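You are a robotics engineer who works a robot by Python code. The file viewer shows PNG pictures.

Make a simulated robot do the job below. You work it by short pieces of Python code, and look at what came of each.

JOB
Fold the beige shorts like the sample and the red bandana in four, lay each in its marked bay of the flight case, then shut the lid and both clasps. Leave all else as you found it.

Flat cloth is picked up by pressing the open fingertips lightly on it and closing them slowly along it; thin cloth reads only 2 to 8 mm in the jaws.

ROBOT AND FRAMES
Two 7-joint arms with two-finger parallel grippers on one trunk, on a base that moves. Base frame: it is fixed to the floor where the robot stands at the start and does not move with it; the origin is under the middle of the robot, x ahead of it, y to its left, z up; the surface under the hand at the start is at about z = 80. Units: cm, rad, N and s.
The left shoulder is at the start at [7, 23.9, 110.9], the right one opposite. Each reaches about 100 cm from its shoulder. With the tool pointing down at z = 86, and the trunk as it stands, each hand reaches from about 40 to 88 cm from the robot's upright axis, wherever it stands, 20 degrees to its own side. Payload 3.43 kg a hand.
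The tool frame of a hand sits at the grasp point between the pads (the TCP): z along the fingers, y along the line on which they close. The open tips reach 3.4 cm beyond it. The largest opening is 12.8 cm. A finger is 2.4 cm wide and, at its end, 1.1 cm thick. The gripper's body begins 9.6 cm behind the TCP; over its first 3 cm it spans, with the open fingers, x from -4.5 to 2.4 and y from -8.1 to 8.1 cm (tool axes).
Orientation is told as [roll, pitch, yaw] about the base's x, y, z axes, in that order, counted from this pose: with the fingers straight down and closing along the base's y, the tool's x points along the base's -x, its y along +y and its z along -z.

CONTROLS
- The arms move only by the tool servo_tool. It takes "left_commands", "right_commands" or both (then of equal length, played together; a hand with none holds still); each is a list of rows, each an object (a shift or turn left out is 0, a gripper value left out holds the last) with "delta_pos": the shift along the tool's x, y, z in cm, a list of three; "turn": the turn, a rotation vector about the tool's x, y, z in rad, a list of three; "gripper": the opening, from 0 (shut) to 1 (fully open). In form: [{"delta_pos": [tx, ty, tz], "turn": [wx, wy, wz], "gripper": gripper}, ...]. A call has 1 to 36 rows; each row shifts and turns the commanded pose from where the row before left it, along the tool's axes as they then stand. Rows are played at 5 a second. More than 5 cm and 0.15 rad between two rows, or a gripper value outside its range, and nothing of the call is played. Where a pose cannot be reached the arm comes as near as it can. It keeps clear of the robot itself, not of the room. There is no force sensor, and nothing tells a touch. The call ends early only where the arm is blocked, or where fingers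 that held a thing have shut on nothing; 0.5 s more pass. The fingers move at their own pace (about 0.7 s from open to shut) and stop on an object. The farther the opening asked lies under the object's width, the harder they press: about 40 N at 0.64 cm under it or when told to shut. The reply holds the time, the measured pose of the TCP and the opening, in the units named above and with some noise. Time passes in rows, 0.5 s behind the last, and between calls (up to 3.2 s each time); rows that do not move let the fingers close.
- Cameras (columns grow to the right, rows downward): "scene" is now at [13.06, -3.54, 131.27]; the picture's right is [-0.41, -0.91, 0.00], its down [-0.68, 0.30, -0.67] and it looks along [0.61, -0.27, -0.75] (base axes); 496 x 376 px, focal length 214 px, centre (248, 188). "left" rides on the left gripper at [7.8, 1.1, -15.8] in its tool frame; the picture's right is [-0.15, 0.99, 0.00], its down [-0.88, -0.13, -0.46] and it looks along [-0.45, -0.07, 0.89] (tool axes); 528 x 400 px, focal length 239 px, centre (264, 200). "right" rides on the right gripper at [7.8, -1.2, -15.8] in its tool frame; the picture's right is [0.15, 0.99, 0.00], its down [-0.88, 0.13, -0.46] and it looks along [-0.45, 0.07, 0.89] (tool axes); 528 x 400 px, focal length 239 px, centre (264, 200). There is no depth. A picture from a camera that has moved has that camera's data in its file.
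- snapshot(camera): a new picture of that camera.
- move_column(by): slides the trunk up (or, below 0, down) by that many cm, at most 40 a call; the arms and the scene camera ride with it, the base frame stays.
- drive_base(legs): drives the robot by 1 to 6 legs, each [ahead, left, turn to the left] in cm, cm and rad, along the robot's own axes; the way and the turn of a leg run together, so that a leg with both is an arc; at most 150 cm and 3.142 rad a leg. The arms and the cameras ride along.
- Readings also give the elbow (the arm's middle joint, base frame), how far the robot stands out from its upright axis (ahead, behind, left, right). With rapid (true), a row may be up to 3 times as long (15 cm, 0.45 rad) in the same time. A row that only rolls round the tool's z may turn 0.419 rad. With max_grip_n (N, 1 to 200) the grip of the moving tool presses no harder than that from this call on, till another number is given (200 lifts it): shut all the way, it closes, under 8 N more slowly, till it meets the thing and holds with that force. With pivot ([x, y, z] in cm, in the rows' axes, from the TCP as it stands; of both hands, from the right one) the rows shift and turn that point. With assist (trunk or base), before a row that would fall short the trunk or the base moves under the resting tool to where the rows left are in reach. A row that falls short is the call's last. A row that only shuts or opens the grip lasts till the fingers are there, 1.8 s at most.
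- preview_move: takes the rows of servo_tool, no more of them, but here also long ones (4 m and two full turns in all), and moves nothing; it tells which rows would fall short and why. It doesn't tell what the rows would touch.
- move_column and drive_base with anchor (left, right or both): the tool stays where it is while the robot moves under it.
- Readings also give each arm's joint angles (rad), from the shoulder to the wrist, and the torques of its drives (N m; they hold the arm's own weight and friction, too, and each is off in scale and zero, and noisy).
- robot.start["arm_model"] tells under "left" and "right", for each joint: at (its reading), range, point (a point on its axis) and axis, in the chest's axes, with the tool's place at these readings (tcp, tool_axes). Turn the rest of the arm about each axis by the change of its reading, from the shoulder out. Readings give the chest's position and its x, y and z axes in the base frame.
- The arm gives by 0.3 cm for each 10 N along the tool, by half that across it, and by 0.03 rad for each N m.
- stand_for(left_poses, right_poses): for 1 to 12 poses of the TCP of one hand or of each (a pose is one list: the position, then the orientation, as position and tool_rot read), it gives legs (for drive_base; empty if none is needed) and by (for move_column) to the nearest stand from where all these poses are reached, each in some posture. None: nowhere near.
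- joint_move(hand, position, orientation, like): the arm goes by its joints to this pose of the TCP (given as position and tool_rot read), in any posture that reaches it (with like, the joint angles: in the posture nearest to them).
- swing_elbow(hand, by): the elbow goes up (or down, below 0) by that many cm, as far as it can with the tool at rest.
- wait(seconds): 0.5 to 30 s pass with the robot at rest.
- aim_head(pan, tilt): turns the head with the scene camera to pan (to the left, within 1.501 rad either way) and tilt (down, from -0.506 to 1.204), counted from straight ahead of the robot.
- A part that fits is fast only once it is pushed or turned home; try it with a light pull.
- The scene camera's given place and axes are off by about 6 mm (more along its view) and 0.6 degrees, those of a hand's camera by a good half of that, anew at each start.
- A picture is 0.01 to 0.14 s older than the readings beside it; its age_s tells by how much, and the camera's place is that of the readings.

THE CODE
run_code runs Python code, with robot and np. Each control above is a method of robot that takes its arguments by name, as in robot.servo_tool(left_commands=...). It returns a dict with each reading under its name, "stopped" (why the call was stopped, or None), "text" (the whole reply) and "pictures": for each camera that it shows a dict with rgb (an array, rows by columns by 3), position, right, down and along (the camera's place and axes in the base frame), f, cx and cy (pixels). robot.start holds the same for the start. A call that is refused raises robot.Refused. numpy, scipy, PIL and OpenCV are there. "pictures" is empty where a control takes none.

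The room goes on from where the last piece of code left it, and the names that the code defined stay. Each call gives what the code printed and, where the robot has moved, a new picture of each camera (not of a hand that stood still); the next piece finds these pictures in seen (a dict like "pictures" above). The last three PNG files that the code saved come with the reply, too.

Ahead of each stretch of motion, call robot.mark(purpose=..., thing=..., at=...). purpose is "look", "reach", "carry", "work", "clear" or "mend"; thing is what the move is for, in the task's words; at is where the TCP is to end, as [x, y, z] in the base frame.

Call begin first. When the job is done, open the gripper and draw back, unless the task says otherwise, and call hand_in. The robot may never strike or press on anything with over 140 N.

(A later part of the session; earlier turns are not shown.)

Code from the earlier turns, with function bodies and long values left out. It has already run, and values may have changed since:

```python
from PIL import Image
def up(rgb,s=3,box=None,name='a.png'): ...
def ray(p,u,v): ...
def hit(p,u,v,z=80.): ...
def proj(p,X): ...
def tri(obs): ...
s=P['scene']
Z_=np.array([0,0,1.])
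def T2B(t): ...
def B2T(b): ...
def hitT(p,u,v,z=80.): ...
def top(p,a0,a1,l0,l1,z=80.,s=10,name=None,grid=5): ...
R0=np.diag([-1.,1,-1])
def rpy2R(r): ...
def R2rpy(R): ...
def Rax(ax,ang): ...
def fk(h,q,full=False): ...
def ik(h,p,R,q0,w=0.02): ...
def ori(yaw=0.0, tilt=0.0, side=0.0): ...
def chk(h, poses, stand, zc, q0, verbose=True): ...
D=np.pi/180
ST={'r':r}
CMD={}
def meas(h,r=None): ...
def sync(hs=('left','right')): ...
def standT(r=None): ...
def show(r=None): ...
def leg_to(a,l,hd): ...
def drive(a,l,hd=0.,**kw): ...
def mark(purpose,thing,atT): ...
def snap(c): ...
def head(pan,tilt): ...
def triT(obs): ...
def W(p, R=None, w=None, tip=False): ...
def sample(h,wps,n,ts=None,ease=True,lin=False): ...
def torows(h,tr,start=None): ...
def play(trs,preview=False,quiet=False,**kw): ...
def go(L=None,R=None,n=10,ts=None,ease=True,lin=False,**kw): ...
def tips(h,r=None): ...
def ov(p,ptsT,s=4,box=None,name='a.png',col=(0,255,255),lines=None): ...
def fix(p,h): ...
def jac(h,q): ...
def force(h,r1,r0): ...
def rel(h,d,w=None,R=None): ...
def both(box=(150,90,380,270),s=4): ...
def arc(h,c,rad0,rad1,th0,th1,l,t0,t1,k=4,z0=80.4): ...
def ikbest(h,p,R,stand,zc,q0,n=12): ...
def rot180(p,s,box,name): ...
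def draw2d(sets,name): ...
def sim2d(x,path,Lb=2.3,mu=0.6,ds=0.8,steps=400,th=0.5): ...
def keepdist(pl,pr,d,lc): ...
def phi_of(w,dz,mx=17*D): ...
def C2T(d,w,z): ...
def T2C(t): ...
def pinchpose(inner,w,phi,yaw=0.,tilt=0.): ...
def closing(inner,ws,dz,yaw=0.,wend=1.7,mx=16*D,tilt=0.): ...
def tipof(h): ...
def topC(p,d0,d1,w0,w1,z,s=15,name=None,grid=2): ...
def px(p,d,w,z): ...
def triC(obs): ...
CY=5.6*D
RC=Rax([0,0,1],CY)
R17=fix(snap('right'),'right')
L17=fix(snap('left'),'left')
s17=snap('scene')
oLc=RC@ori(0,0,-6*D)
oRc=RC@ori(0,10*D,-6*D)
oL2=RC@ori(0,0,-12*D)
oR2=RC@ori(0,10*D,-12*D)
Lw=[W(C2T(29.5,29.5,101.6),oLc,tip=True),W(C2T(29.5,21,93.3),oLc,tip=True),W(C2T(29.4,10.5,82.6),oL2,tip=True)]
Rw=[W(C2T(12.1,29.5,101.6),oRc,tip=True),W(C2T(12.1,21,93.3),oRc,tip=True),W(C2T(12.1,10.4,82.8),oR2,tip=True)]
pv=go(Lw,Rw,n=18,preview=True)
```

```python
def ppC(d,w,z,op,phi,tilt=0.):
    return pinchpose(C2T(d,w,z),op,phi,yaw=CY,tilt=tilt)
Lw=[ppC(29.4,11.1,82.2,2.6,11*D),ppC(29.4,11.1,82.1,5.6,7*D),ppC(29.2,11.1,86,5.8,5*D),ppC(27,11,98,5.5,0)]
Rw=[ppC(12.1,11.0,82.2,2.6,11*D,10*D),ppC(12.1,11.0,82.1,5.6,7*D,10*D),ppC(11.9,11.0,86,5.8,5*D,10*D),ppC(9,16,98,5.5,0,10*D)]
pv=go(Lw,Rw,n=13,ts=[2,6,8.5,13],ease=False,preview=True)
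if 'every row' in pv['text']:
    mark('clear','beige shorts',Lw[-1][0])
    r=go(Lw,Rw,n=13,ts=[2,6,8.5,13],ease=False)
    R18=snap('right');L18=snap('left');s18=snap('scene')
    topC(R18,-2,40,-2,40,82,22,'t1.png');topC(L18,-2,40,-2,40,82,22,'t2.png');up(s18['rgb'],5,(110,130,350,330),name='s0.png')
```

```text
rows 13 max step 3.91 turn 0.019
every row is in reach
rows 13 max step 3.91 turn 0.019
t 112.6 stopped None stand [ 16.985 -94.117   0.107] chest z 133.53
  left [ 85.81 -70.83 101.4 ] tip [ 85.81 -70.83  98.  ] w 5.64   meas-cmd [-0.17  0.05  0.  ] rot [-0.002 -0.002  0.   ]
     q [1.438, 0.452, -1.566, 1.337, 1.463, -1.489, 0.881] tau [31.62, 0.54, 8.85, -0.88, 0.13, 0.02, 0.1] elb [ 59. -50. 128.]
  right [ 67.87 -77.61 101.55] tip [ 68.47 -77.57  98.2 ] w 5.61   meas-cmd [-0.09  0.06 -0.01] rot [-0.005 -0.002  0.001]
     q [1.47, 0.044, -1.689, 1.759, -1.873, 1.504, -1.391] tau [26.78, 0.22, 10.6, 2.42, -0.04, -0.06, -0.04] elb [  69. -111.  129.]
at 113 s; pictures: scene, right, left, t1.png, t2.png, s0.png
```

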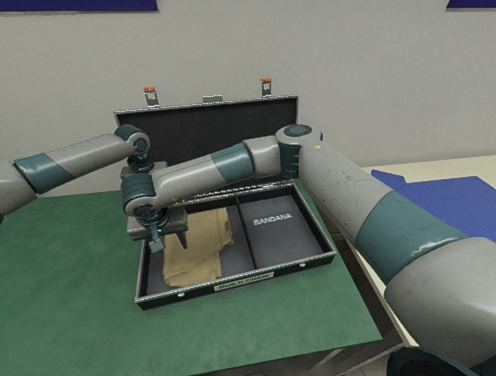

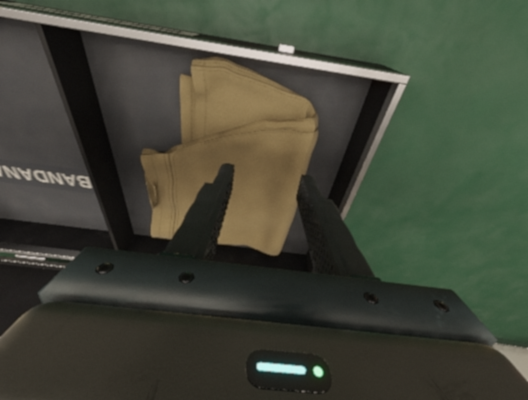

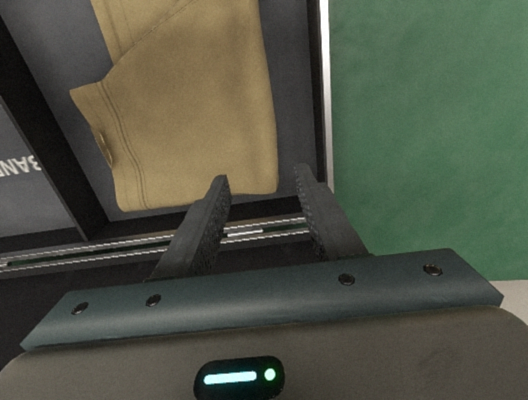

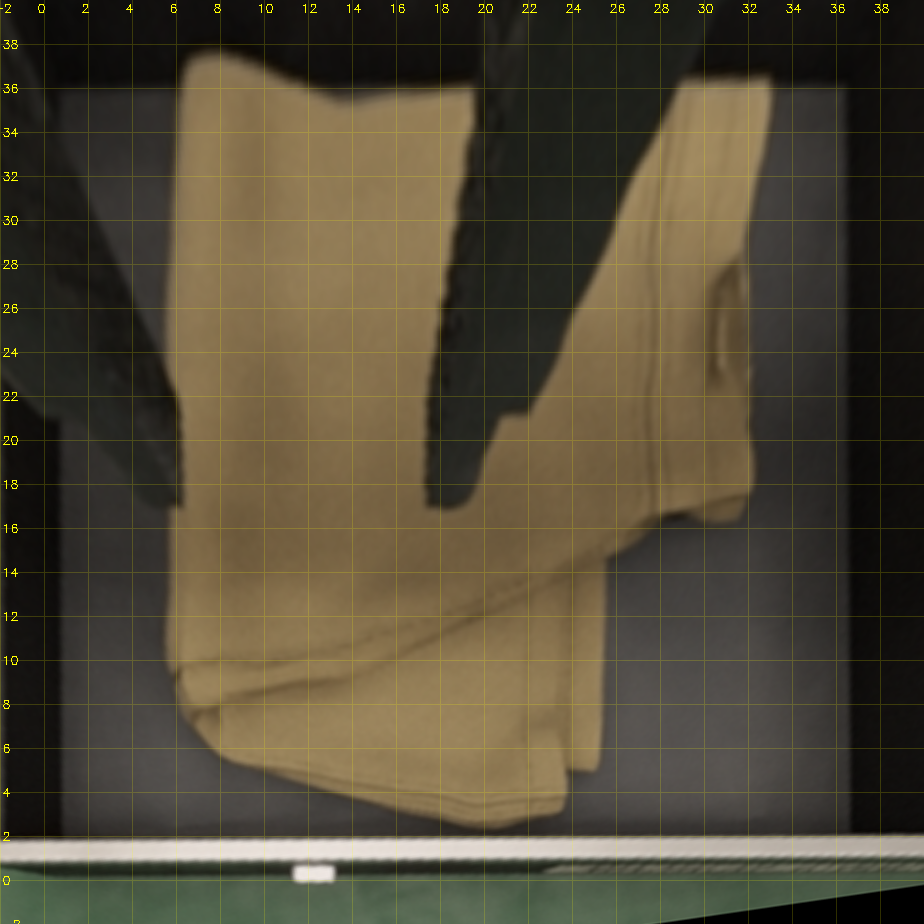

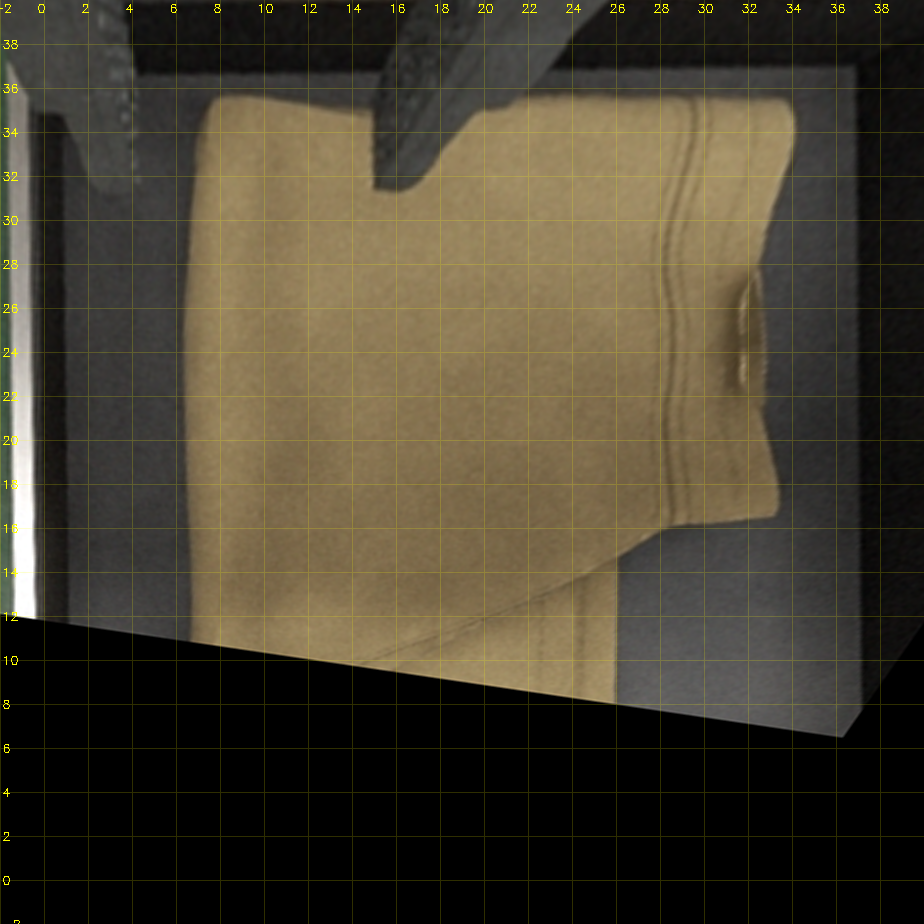

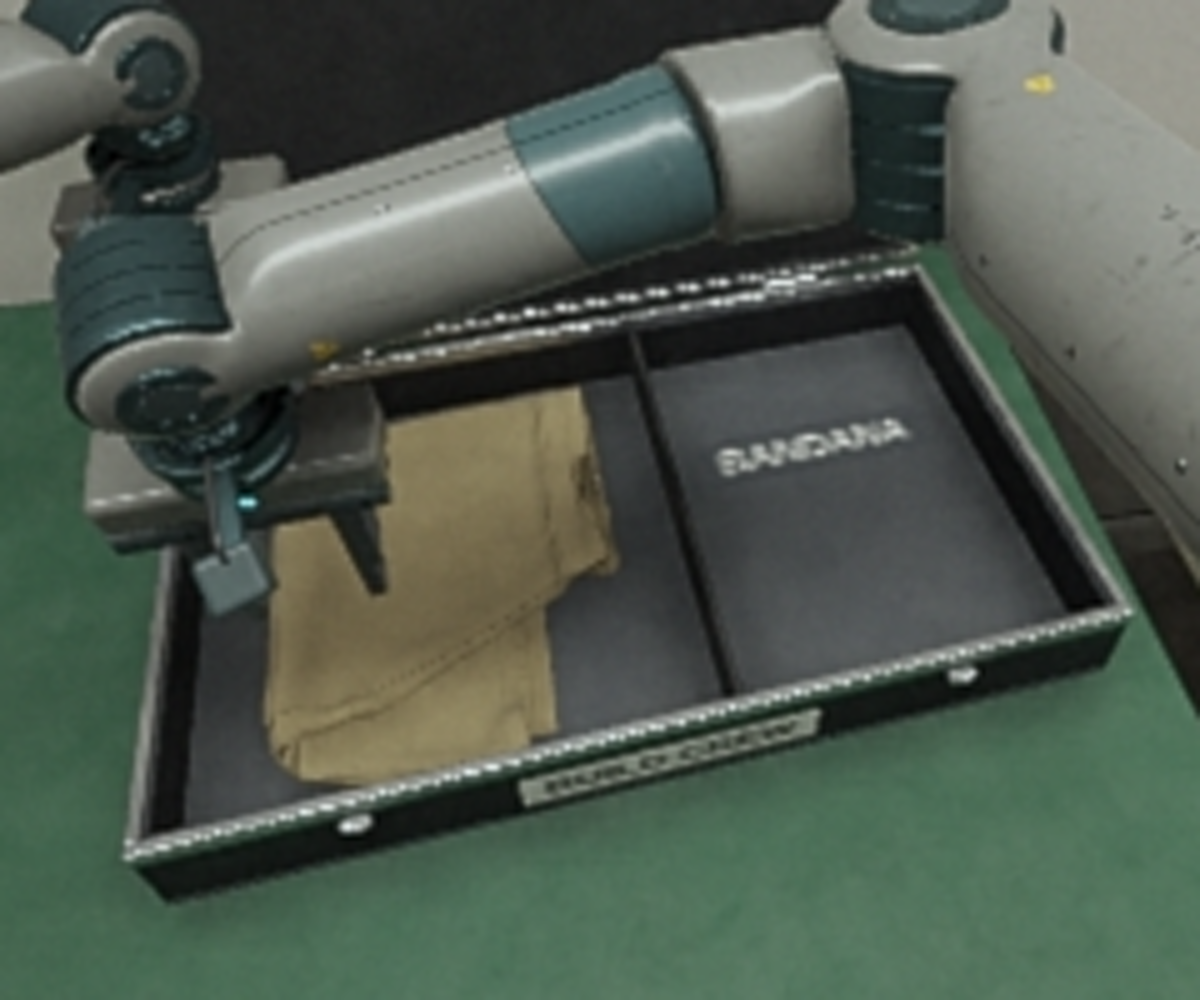

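```python
print(hitT(s,28,250,0),hitT(s,47,223,0),hitT(s,72,208,0),hitT(s,165,313,0))
def oB(tilt=0.,lean=0.,yaw=-90*D): return Rax([0,1,0],-tilt)@Rax([1,0,0],lean)@Rax([0,0,1],yaw)@R0
qL=r['left_joint angles'];qR=r['right_joint angles']
for st,zc in(((3,24.6,0),133.5),):
    for h,l,q in(('left',43,qL),('right',6.5,qR)):
        poses=[W((62.5,l,95),oB(0,0,-45*D),tip=True),W((62.5,l,80),oB(),tip=True),W((70,l,103),oB(5*D),tip=True),W((79,l,99),oB(10*D),tip=True),W((69,l,90),oB(25*D),tip=True),W((59,l,82),oB(40*D),tip=True)]
        chk(h,[w[:2] for w in poses],st,zc,q)
```

```text
[ 86.4 139.5   0. ] [106.9 138.5   0. ] [119.4 126.9   0. ] [43.2 43.8  0. ]
left [62. 43. 98.] err 0.00 [ 1.4   0.65 -1.64  1.77  1.4  -1.43  0.35] elbow [ 46.  72. 127.]
left [62. 43. 83.] err 0.00 [ 1.24  0.57 -1.8   1.58  1.27 -1.18 -0.47] elbow [ 46.  69. 121.]
left [ 70.  43. 106.] err 0.00 [ 1.56  0.6  -1.67  1.62  1.49 -1.43 -0.54] elbow [ 47.  70. 133.]
left [ 78.  43. 102.] err 0.00 [ 1.5   0.48 -1.68  1.31  1.42 -1.31 -0.71] elbow [ 50.  65. 131.]
left [68. 43. 93.] err 0.00 [ 1.27  0.68 -1.69  1.86  0.82 -1.23 -0.21] elbow [ 44.  73. 123.]
left [57. 43. 85.] err 0.00 [ 0.95  0.74 -1.77  2.1   0.12 -1.34  0.12] elbow [ 37.  75. 113.]
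right [62.  6. 98.] err 0.00 [ 1.4   0.64 -1.64  1.77 -1.74  1.43 -1.21] elbow [ 46. -22. 127.]
right [62.  6. 83.] err 0.00 [ 1.13  0.57 -1.63  1.57 -1.95  1.29 -0.51] elbow [ 44. -20. 118.]
right [ 70.   6. 106.] err 0.00 [ 1.45  0.59 -1.49  1.62 -1.74  1.54 -0.55] elbow [ 47. -21. 130.]
right [ 78.   6. 102.] err 0.00 [ 1.41  0.48 -1.52  1.31 -1.83  1.4  -0.72] elbow [ 49. -16. 128.]
right [68.  6. 93.] err 0.00 [ 1.17  0.67 -1.55  1.86 -2.36  1.31 -0.28] elbow [ 43. -23. 120.]
right [57.  6. 85.] err 2.14 [ 1.52  0.36 -2.55  2.08 -2.84  1.23  0.82] elbow [ 51. -13. 129.]
at 113 s; pictures: none, as the robot has not moved
```

```python
mark('reach','red bandana',(74,40,101.4))
r=drive(3,24.6,0)
s19=head(0,0.85)
top(s19,38,90,-2,52,z=80.2,s=20,name='t0.png',grid=2);
```

```text
t 118.8 stopped None stand [1.8880e+00 2.4162e+01 2.0000e-02] chest z 133.53
  left [ 72.4   41.01 101.47] tip [72.41 41.   98.07] w 5.64   meas-cmd [0. 0. 0.] rot [0. 0. 0.]
     q [1.44, 0.45, -1.564, 1.335, 1.464, -1.491, 0.881] tau [31.7, 2.1, 9.51, -0.51, 0.17, 0.11, 0.07] elb [ 48.  64. 128.]
  right [ 53.95  35.8  101.55] tip [54.54 35.79 98.2 ] w 5.61   meas-cmd [0. 0. 0.] rot [0. 0. 0.]
     q [1.47, 0.044, -1.689, 1.759, -1.871, 1.504, -1.391] tau [26.3, -1.15, 10.81, 2.17, 0.0, -0.02, -0.04] elb [ 52.   2. 129.]
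at 120 s; pictures: scene, right, left, t0.png
```

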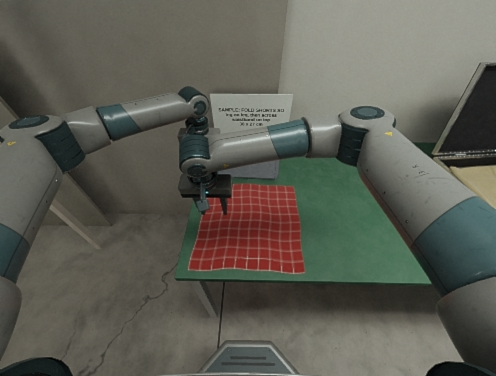

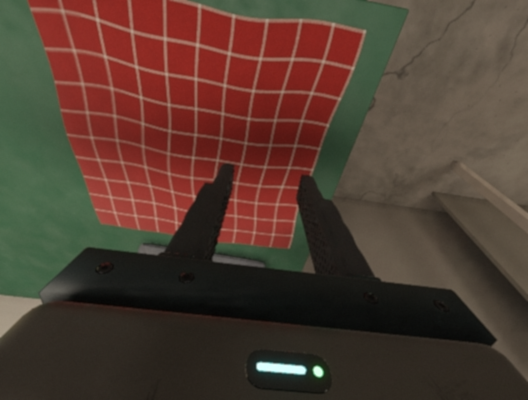

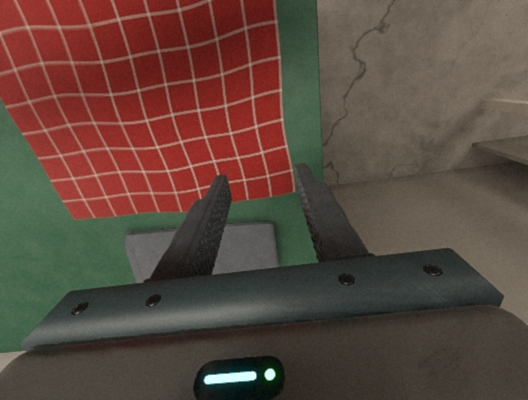

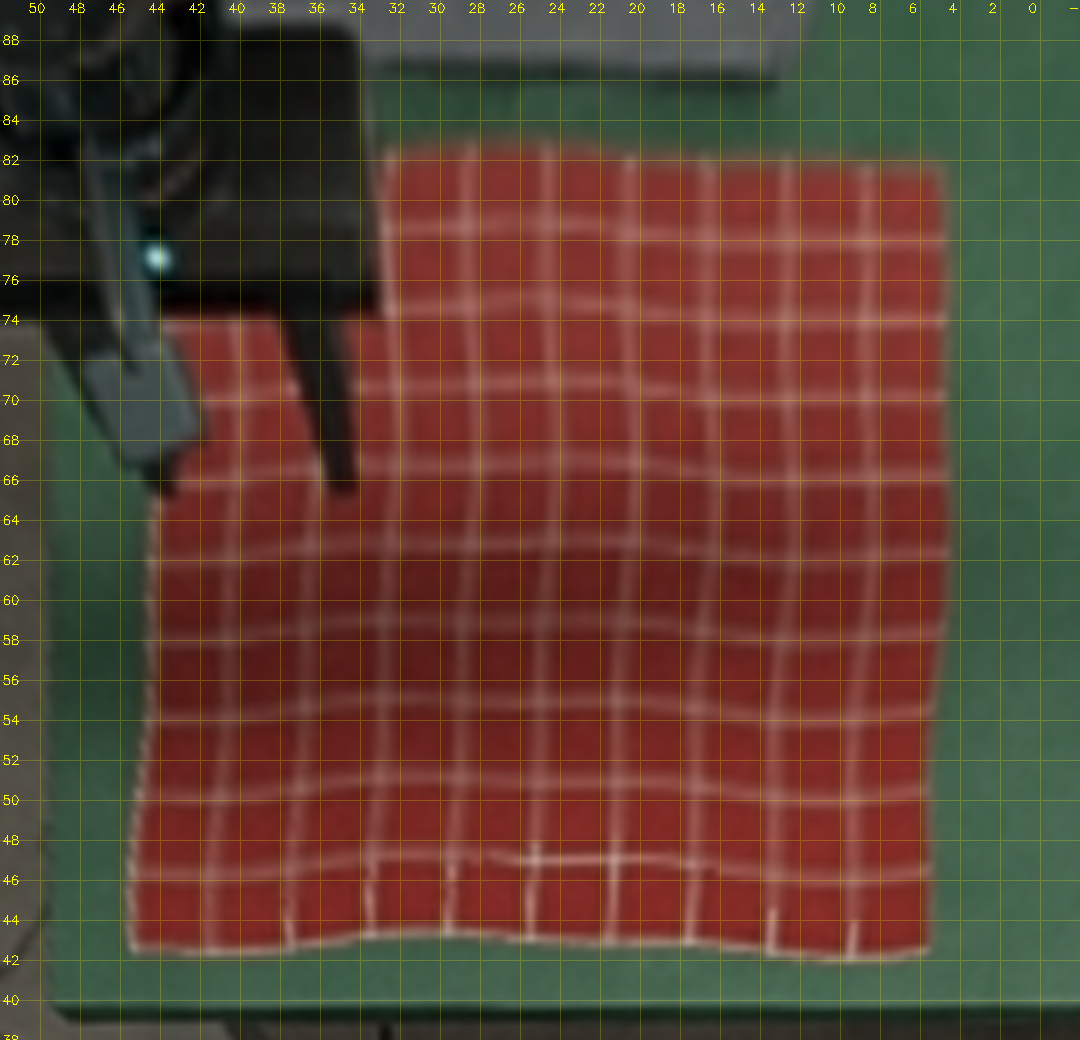

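```python
Lw=[W((70,42,99),oB(0,0,-35*D),4.5,tip=True),W((62.6,42.3,100),oB(),4.2,tip=True)]
Rw=[W((56,19,99),oB(5*D,0,-40*D),4.5,tip=True),W((62.6,6.4,100),oB(),4.2,tip=True)]
chk('right',[W((59,6.4,82),oB(40*D),tip=True)[:2],W((70,6.4,104),oB(0),tip=True)[:2]],(1.9,24.2,0.02),118.5,[1.2,0.7,-1.5,2.0,-2.4,1.4,0])
pv=go(Lw,Rw,n=15,ts=[1,2],preview=True)
if 'every row' in pv['text']:
    mark('reach','red bandana',Lw[-1][0])
    r=go(Lw,Rw,n=15,ts=[1,2])
    mark('reach','red bandana',Lw[-1][0]-Z_*15.5)
    ST['r']=r=robot.move_column(by=-15.5);sync();show()
    R20=fix(snap('right'),'right');L20=fix(snap('left'),'left')
    a=top(L20,54,72,32,50,z=80.15,s=35,grid=1);b=top(R20,54,72,-2,16,z=80.15,s=35,grid=1)
    Image.fromarray(np.hstack([a,b])).save('t0.png')
```

```text
right [57.  6. 85.] err 0.00 [ 1.14  0.79 -1.61  2.36 -2.72  1.56  0.04] elbow [ 40. -27. 105.]
right [ 70.   6. 107.] err 0.00 [ 1.51  0.5  -1.12  1.44 -1.68  1.98 -0.64] elbow [ 49. -17. 118.]
rows 15 max step 2.99 turn 0.164
every row is in reach
rows 15 max step 2.99 turn 0.164
Traceback (most recent call last):
  File "code61", line 8, in <module>
    r=go(Lw,Rw,n=15,ts=[1,2])
  File "code10", line 52, in go
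    return play(trs,**kw)
  File "code10", line 41, in play
    r_=robot.servo_tool(**{h+'_commands':rr[i:i+36] for h,rr in allrows.items()},**kw);ST['r']=r_
Refused: row 9 steps farther than a row can; nothing moved
at 120 s; pictures: scene
```

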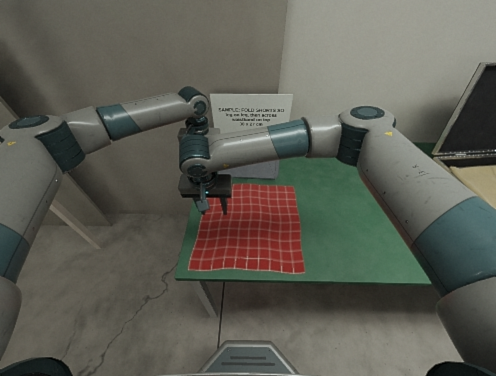

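```python
mark('reach','red bandana',Lw[-1][0])
r=go(Lw,Rw,n=17,ts=[1,2.15])
mark('reach','red bandana',Lw[-1][0]-Z_*15.5)
ST['r']=r=robot.move_column(by=-15.5);sync();show()
R20=fix(snap('right'),'right');L20=fix(snap('left'),'left')
a=top(L20,54,72,32,50,z=80.15,s=35,grid=1);b=top(R20,54,72,-2,16,z=80.15,s=35,grid=1)
Image.fromarray(np.hstack([a,b])).save('t0.png')
```

```text
rows 17 max step 2.84 turn 0.135
t 124.6 stopped None stand [1.8910e+00 2.4153e+01 2.0000e-02] chest z 133.51
  left [ 62.58  42.46 103.37] tip [62.58 42.45 99.97] w 4.35   meas-cmd [-0.02  0.16 -0.03] rot [-0.002 -0.     0.002]
     q [1.478, 0.627, -1.604, 1.756, 1.477, -1.494, -0.454] tau [28.57, 1.15, 9.51, -0.23, 0.14, 0.0, 0.08] elb [ 44.  71. 130.]
  right [ 62.59   6.59 103.42] tip [ 62.59   6.59 100.02] w 4.41   meas-cmd [-0.01  0.19  0.02] rot [ 0.     0.    -0.001]
     q [1.41, 0.656, -1.508, 1.787, -1.707, 1.562, -0.421] tau [26.85, 1.55, 10.81, 2.31, 0.08, -0.09, 0.04] elb [ 45. -23. 128.]
t 127.3 stopped None stand [1.8910e+00 2.4153e+01 2.0000e-02] chest z 118.02
  left [62.55 42.42 87.91] tip [62.56 42.41 84.51] w 4.35   meas-cmd [0. 0. 0.] rot [0. 0. 0.]
     q [1.484, 0.625, -1.613, 1.756, 1.478, -1.489, -0.454] tau [27.89, 1.16, 9.01, -0.46, 0.04, 0.19, 0.17] elb [ 44.  71. 115.]
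  right [62.55  6.53 88.01] tip [62.55  6.53 84.61] w 4.41   meas-cmd [0. 0. 0.] rot [0. 0. 0.]
     q [1.421, 0.658, -1.52, 1.787, -1.7, 1.553, -0.421] tau [26.14, 2.37, 10.49, 2.2, 0.06, -0.22, -0.07] elb [ 45. -23. 113.]
at 127 s; pictures: scene, right, left, t0.png
```

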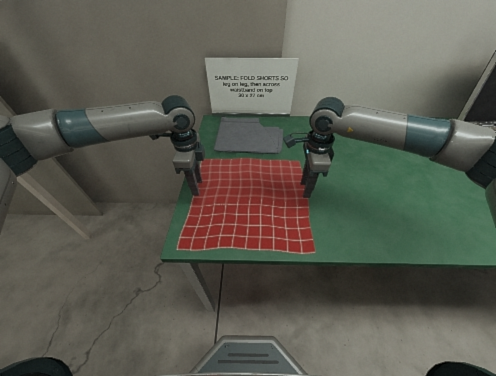

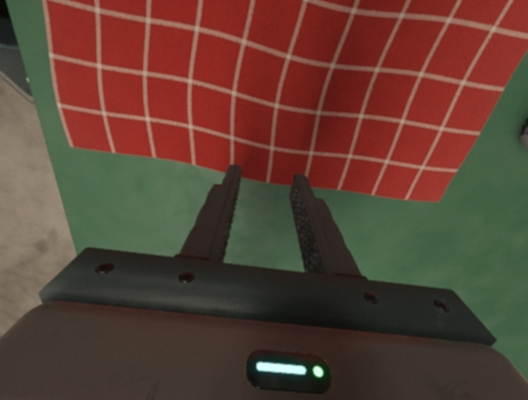

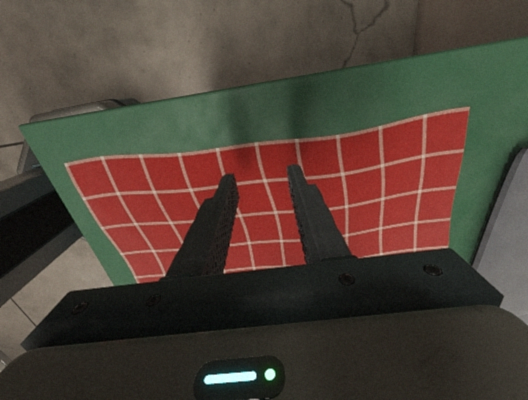

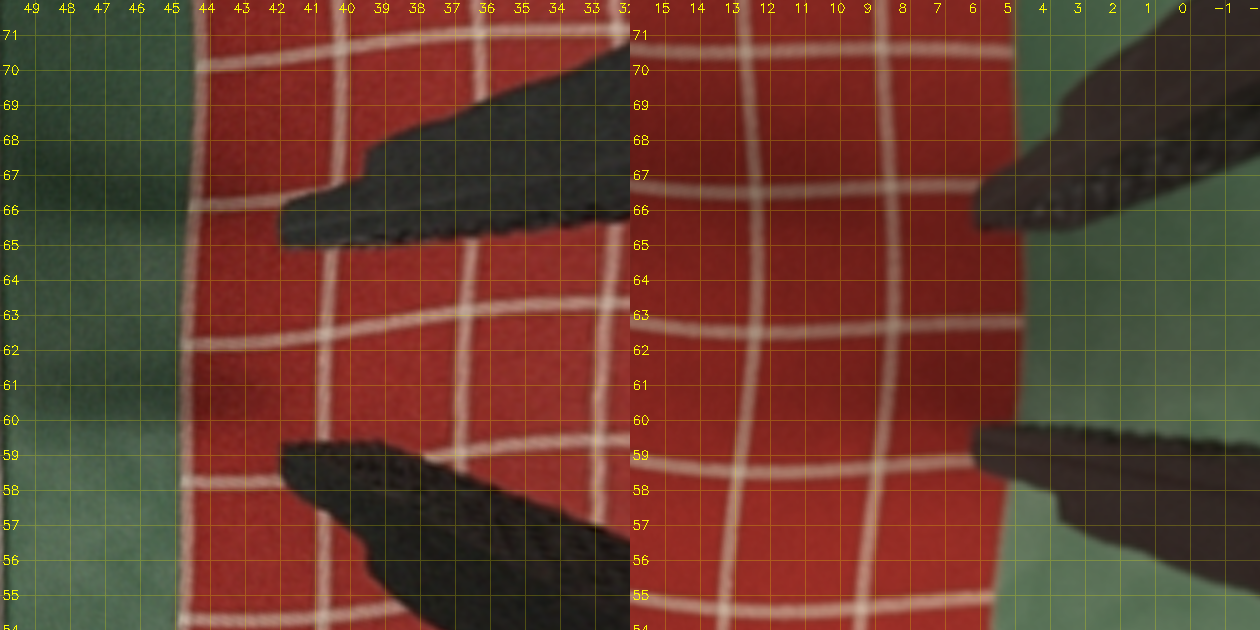

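```python
rfree=r
Lw=[W((62.45,42.6,79.9),oB(),tip=True)];Rw=[W((63.0,6.45,79.9),oB(),tip=True)]
mark('reach','red bandana',Lw[-1][0])
r=go(Lw,Rw,n=6);print(force('left',r,rfree),force('right',r,rfree))
```

```text
rows 6 max step 1.01 turn 0.001
t 129.3 stopped None stand [1.8910e+00 2.4153e+01 2.0000e-02] chest z 118.04
  left [62.42 42.61 83.53] tip [62.42 42.61 80.13] w 4.05   meas-cmd [-0.03  0.01  0.23] rot [-0.    -0.002 -0.006]
     q [1.415, 0.62, -1.632, 1.728, 1.417, -1.44, -0.475] tau [25.73, 0.18, 7.52, -1.17, 0.05, 0.18, 0.06] elb [ 44.  71. 112.]
  right [62.99  6.52 83.53] tip [62.99  6.52 80.13] w 4.11   meas-cmd [-0.01  0.07  0.23] rot [ 0.     0.    -0.001]
     q [1.356, 0.642, -1.545, 1.738, -1.761, 1.496, -0.449] tau [22.82, 1.48, 7.85, 2.09, 0.01, -0.34, -0.09] elb [ 45. -22. 110.]
[-1.6  1.4  5.3] [-0.1 -1.3  6.8]
at 129 s; pictures: scene, right, left
```

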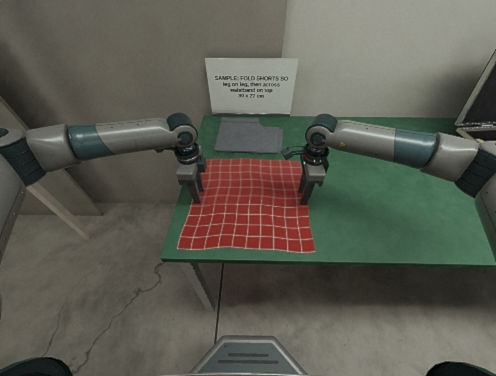

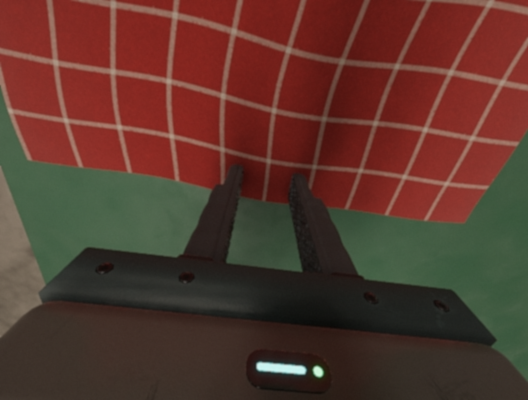

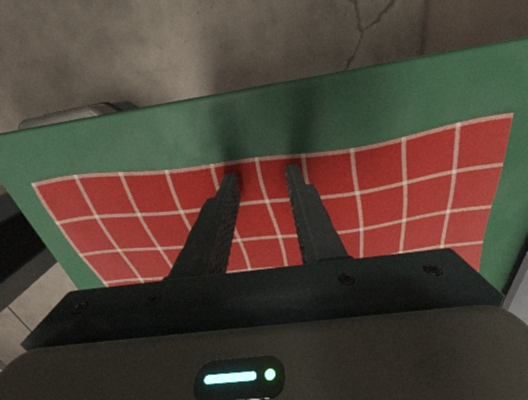

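```python
ws=[3.6,3.1,2.6,2.1,1.6,1.1,0.55,0,0]
mark('work','red bandana',CMD['left'][0])
r=play({h:[(CMD[h][0],CMD[h][1],w/12.8) for w in ws] for h in('left','right')})
both((150,90,380,270))
```

```text
rows 9 max step 0.00 turn 0.000
t 131.5 stopped None stand [1.8910e+00 2.4153e+01 2.0000e-02] chest z 118.02
  left [62.39 42.61 83.53] tip [62.39 42.61 80.13] w 0.18   meas-cmd [-0.06  0.01  0.23] rot [-0.    -0.002 -0.003]
     q [1.415, 0.62, -1.632, 1.73, 1.415, -1.44, -0.469] tau [24.97, 2.11, 6.84, -1.3, -0.23, -0.02, -0.02] elb [ 44.  71. 112.]
  right [63.01  6.52 83.53] tip [63.02  6.52 80.13] w 0.18   meas-cmd [0.01 0.07 0.23] rot [ 0.    -0.003  0.004]
     q [1.356, 0.644, -1.545, 1.74, -1.765, 1.496, -0.452] tau [22.36, 3.36, 7.94, 1.86, -0.25, -0.15, -0.07] elb [ 45. -22. 110.]
at 132 s; pictures: scene, right, left, hands.png
```

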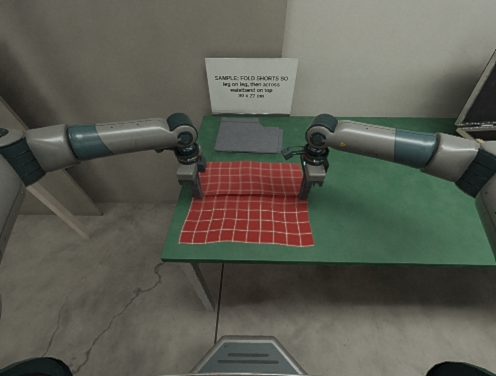

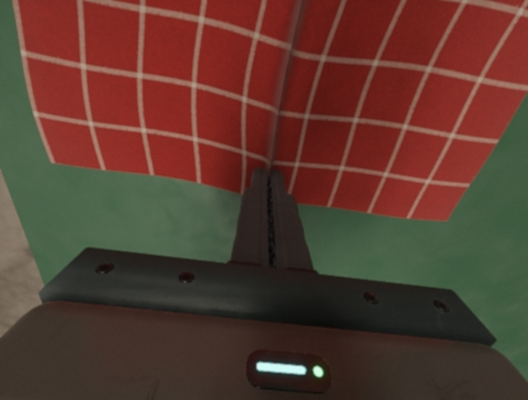

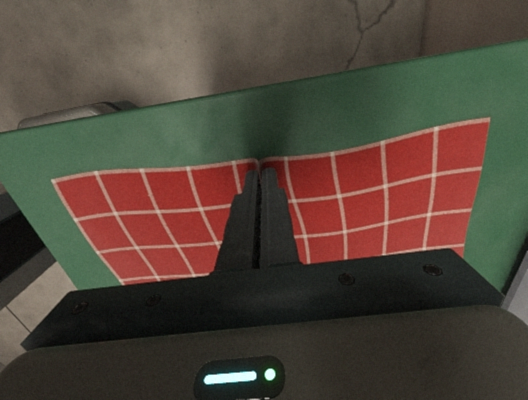

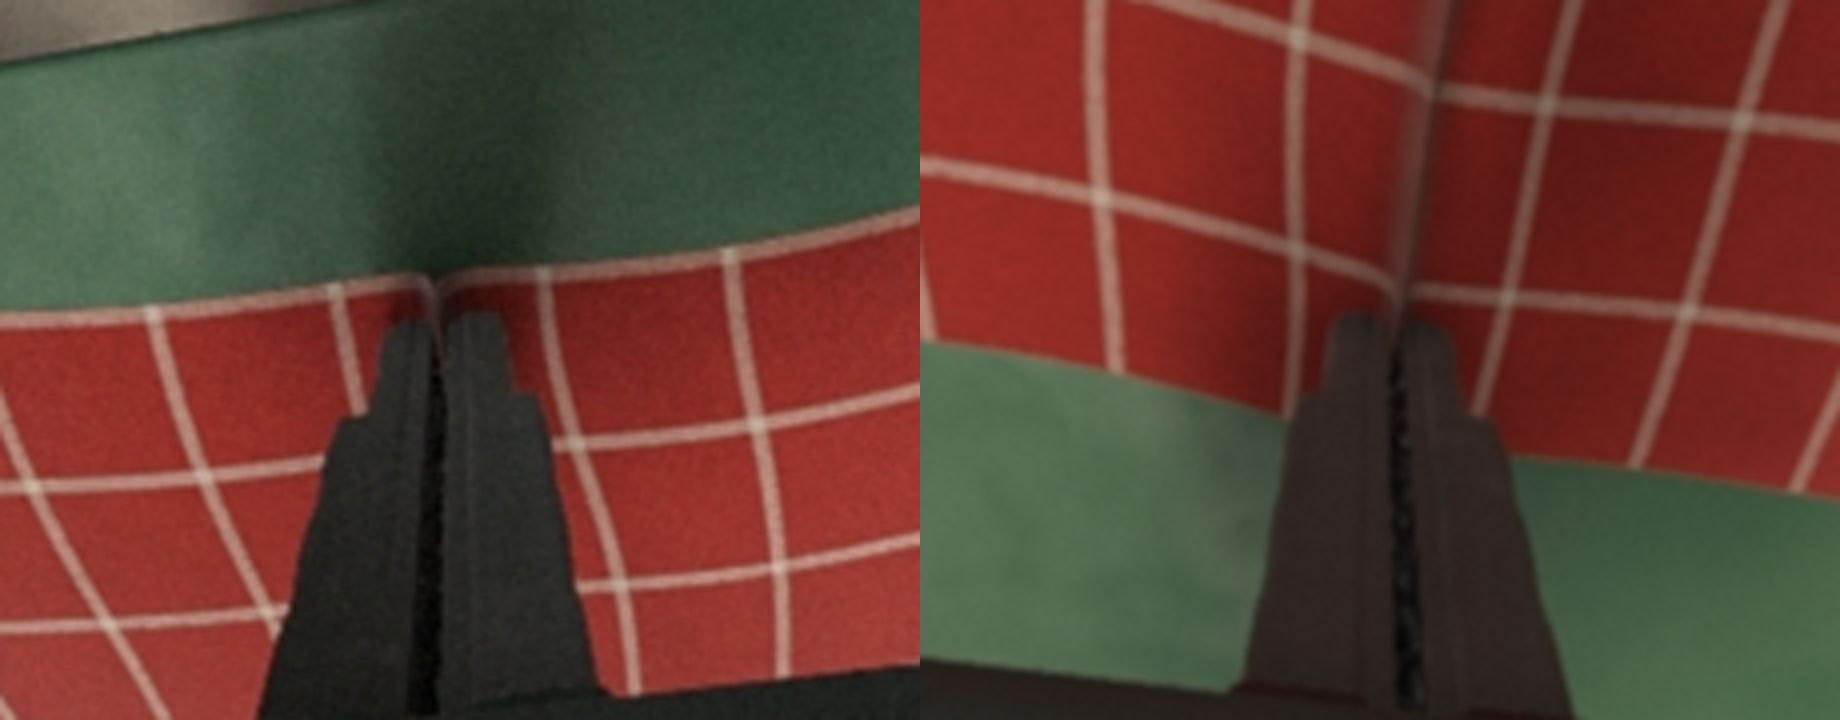

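```python
Lw=[W((63.5,42.75,90),oB(),tip=True),W((69,42.8,99.5),oB(2*D),tip=True),W((77,42.8,100.3),oB(5*D),tip=True)]
Rw=[W((63.8,6.3,90),oB(),tip=True),W((69,6.25,99.5),oB(2*D),tip=True),W((77,6.25,100.3),oB(5*D),tip=True)]
pv=go(Lw,Rw,n=14,preview=True)
if 'every row' in pv['text']:
    mark('work','red bandana',Lw[-1][0])
    r=go(Lw,Rw,n=14)
    s21=snap('scene');up(s21['rgb'],6,(160,80,350,240),name='s0.png');both((120,20,420,270),3)
```

```text
rows 14 max step 3.08 turn 0.018
every row is in reach
rows 14 max step 3.08 turn 0.018
t 134.8 stopped None stand [1.8910e+00 2.4153e+01 2.0000e-02] chest z 118.1
  left [ 76.75  42.68 103.63] tip [ 77.02  42.68 100.24] w 0.18   meas-cmd [ 0.04 -0.12 -0.06] rot [ 0.002  0.005 -0.005]
     q [1.686, 0.429, -1.518, 1.216, 1.573, -1.641, -0.808] tau [32.73, 2.07, 8.06, -2.66, -0.56, -0.29, 0.03] elb [ 48.  64. 123.]
  right [ 76.71   6.3  103.59] tip [ 77.    6.3 100.2] w 0.18   meas-cmd [ 0.01  0.05 -0.1 ] rot [-0.     0.001  0.002]
     q [1.641, 0.471, -1.428, 1.269, -1.63, 1.693, -0.761] tau [30.87, 1.56, 9.48, 1.33, -0.46, 0.17, 0.01] elb [ 49. -16. 121.]
at 136 s; pictures: scene, right, left, s0.png, hands.png
```

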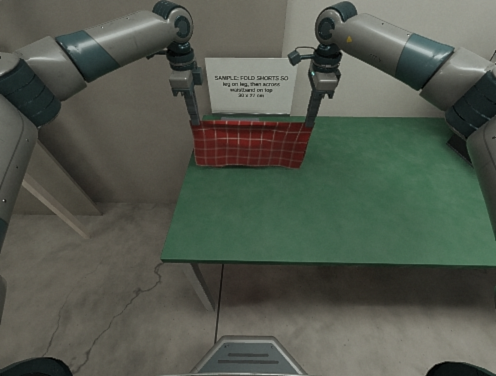

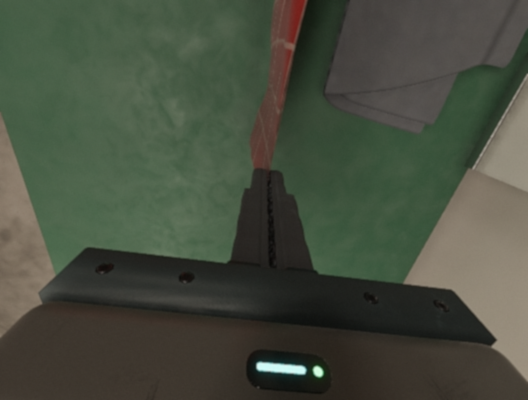

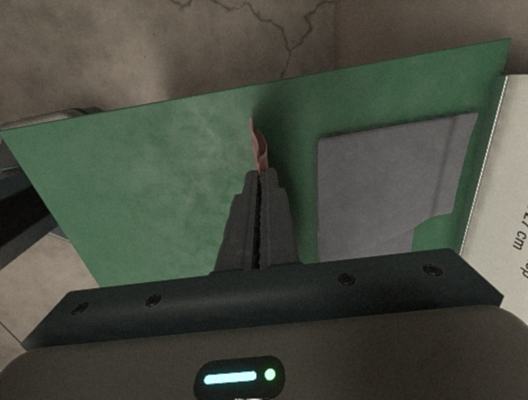

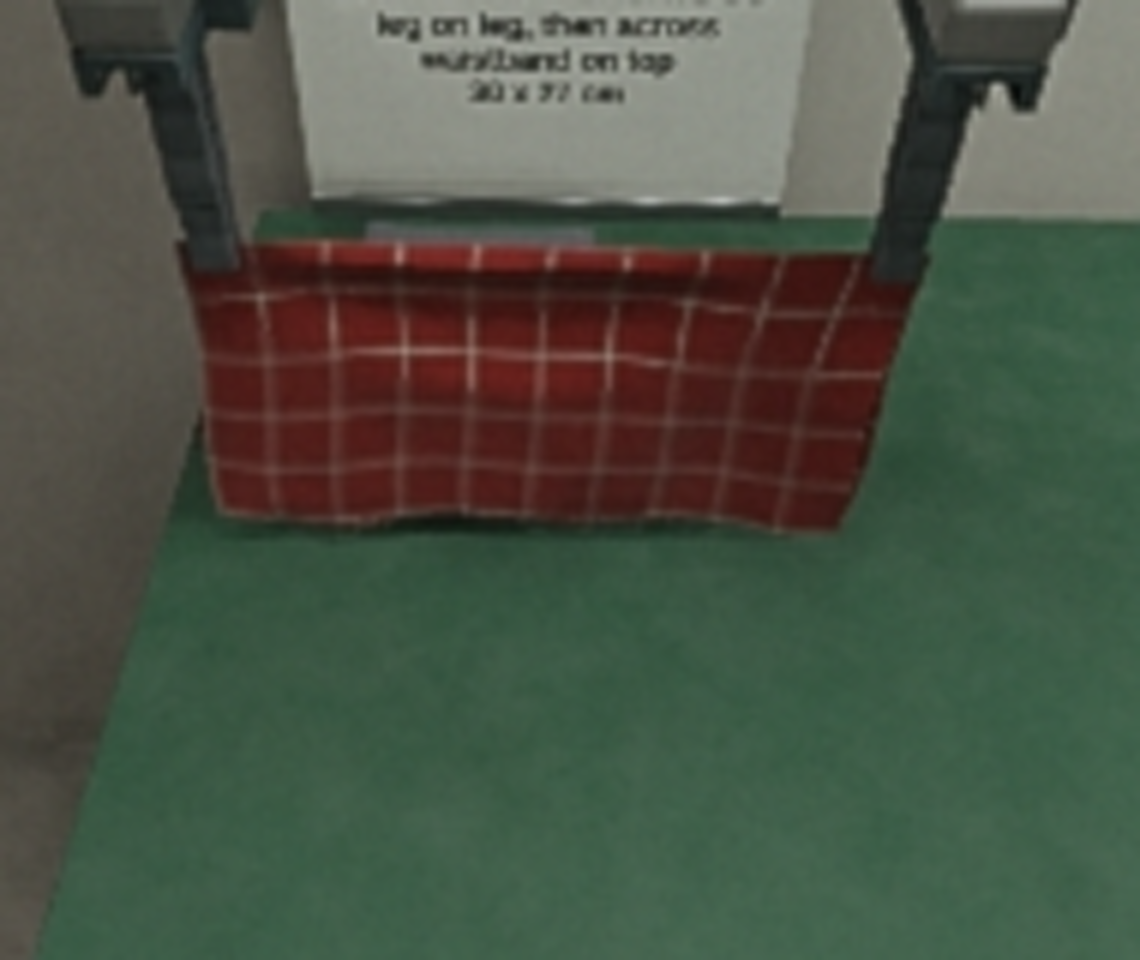

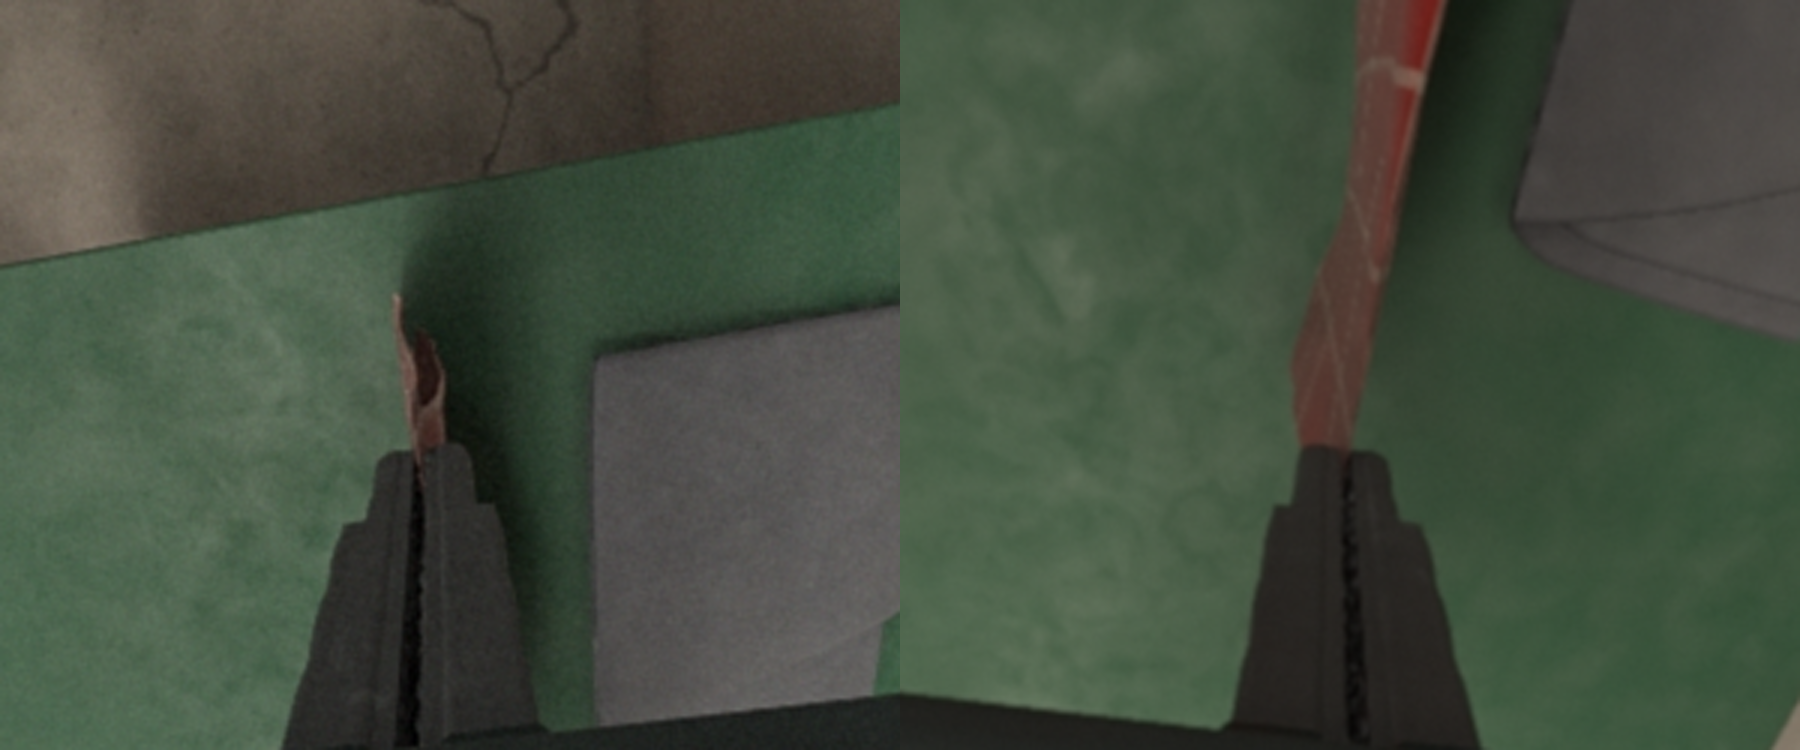

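```python
ks=[(73.6,97.6,10),(65,89.6,26),(56.2,81.6,42)]
Lw=[W((a,42.8,z),oB(t*D),tip=True) for a,z,t in ks];Rw=[W((a,6.25,z),oB(t*D),tip=True) for a,z,t in ks]
pv=go(Lw,Rw,n=17,preview=True)
if 'every row' in pv['text']:
    mark('work','red bandana',Lw[-1][0])
    r=go(Lw,Rw,n=17)
    s21=snap('scene');up(s21['rgb'],6,(160,130,350,280),name='s0.png');both((120,20,420,270),3)
```

```text
rows 17 max step 2.27 turn 0.050
every row is in reach
rows 17 max step 2.27 turn 0.050
t 140.0 stopped None stand [1.8910e+00 2.4153e+01 2.0000e-02] chest z 118.05
  left [53.94 42.81 84.15] tip [56.19 42.8  81.6 ] w 0.18   meas-cmd [0.01 0.01 0.02] rot [ 0.     0.009 -0.006]
     q [1.26, 0.775, -1.798, 2.423, 0.363, -1.553, 0.154] tau [20.99, 4.13, 7.45, 1.15, -0.73, -1.0, 0.16] elb [ 39.  76. 107.]
  right [53.84  6.36 83.98] tip [56.12  6.37 81.45] w 0.18   meas-cmd [-0.08  0.11 -0.15] rot [0.003 0.    0.002]
     q [1.185, 0.784, -1.735, 2.445, -2.808, 1.621, 0.152] tau [19.09, 5.96, 7.81, 4.68, -0.6, 0.64, 0.01] elb [ 40. -27. 105.]
at 140 s; pictures: scene, right, left, s0.png, hands.png
```

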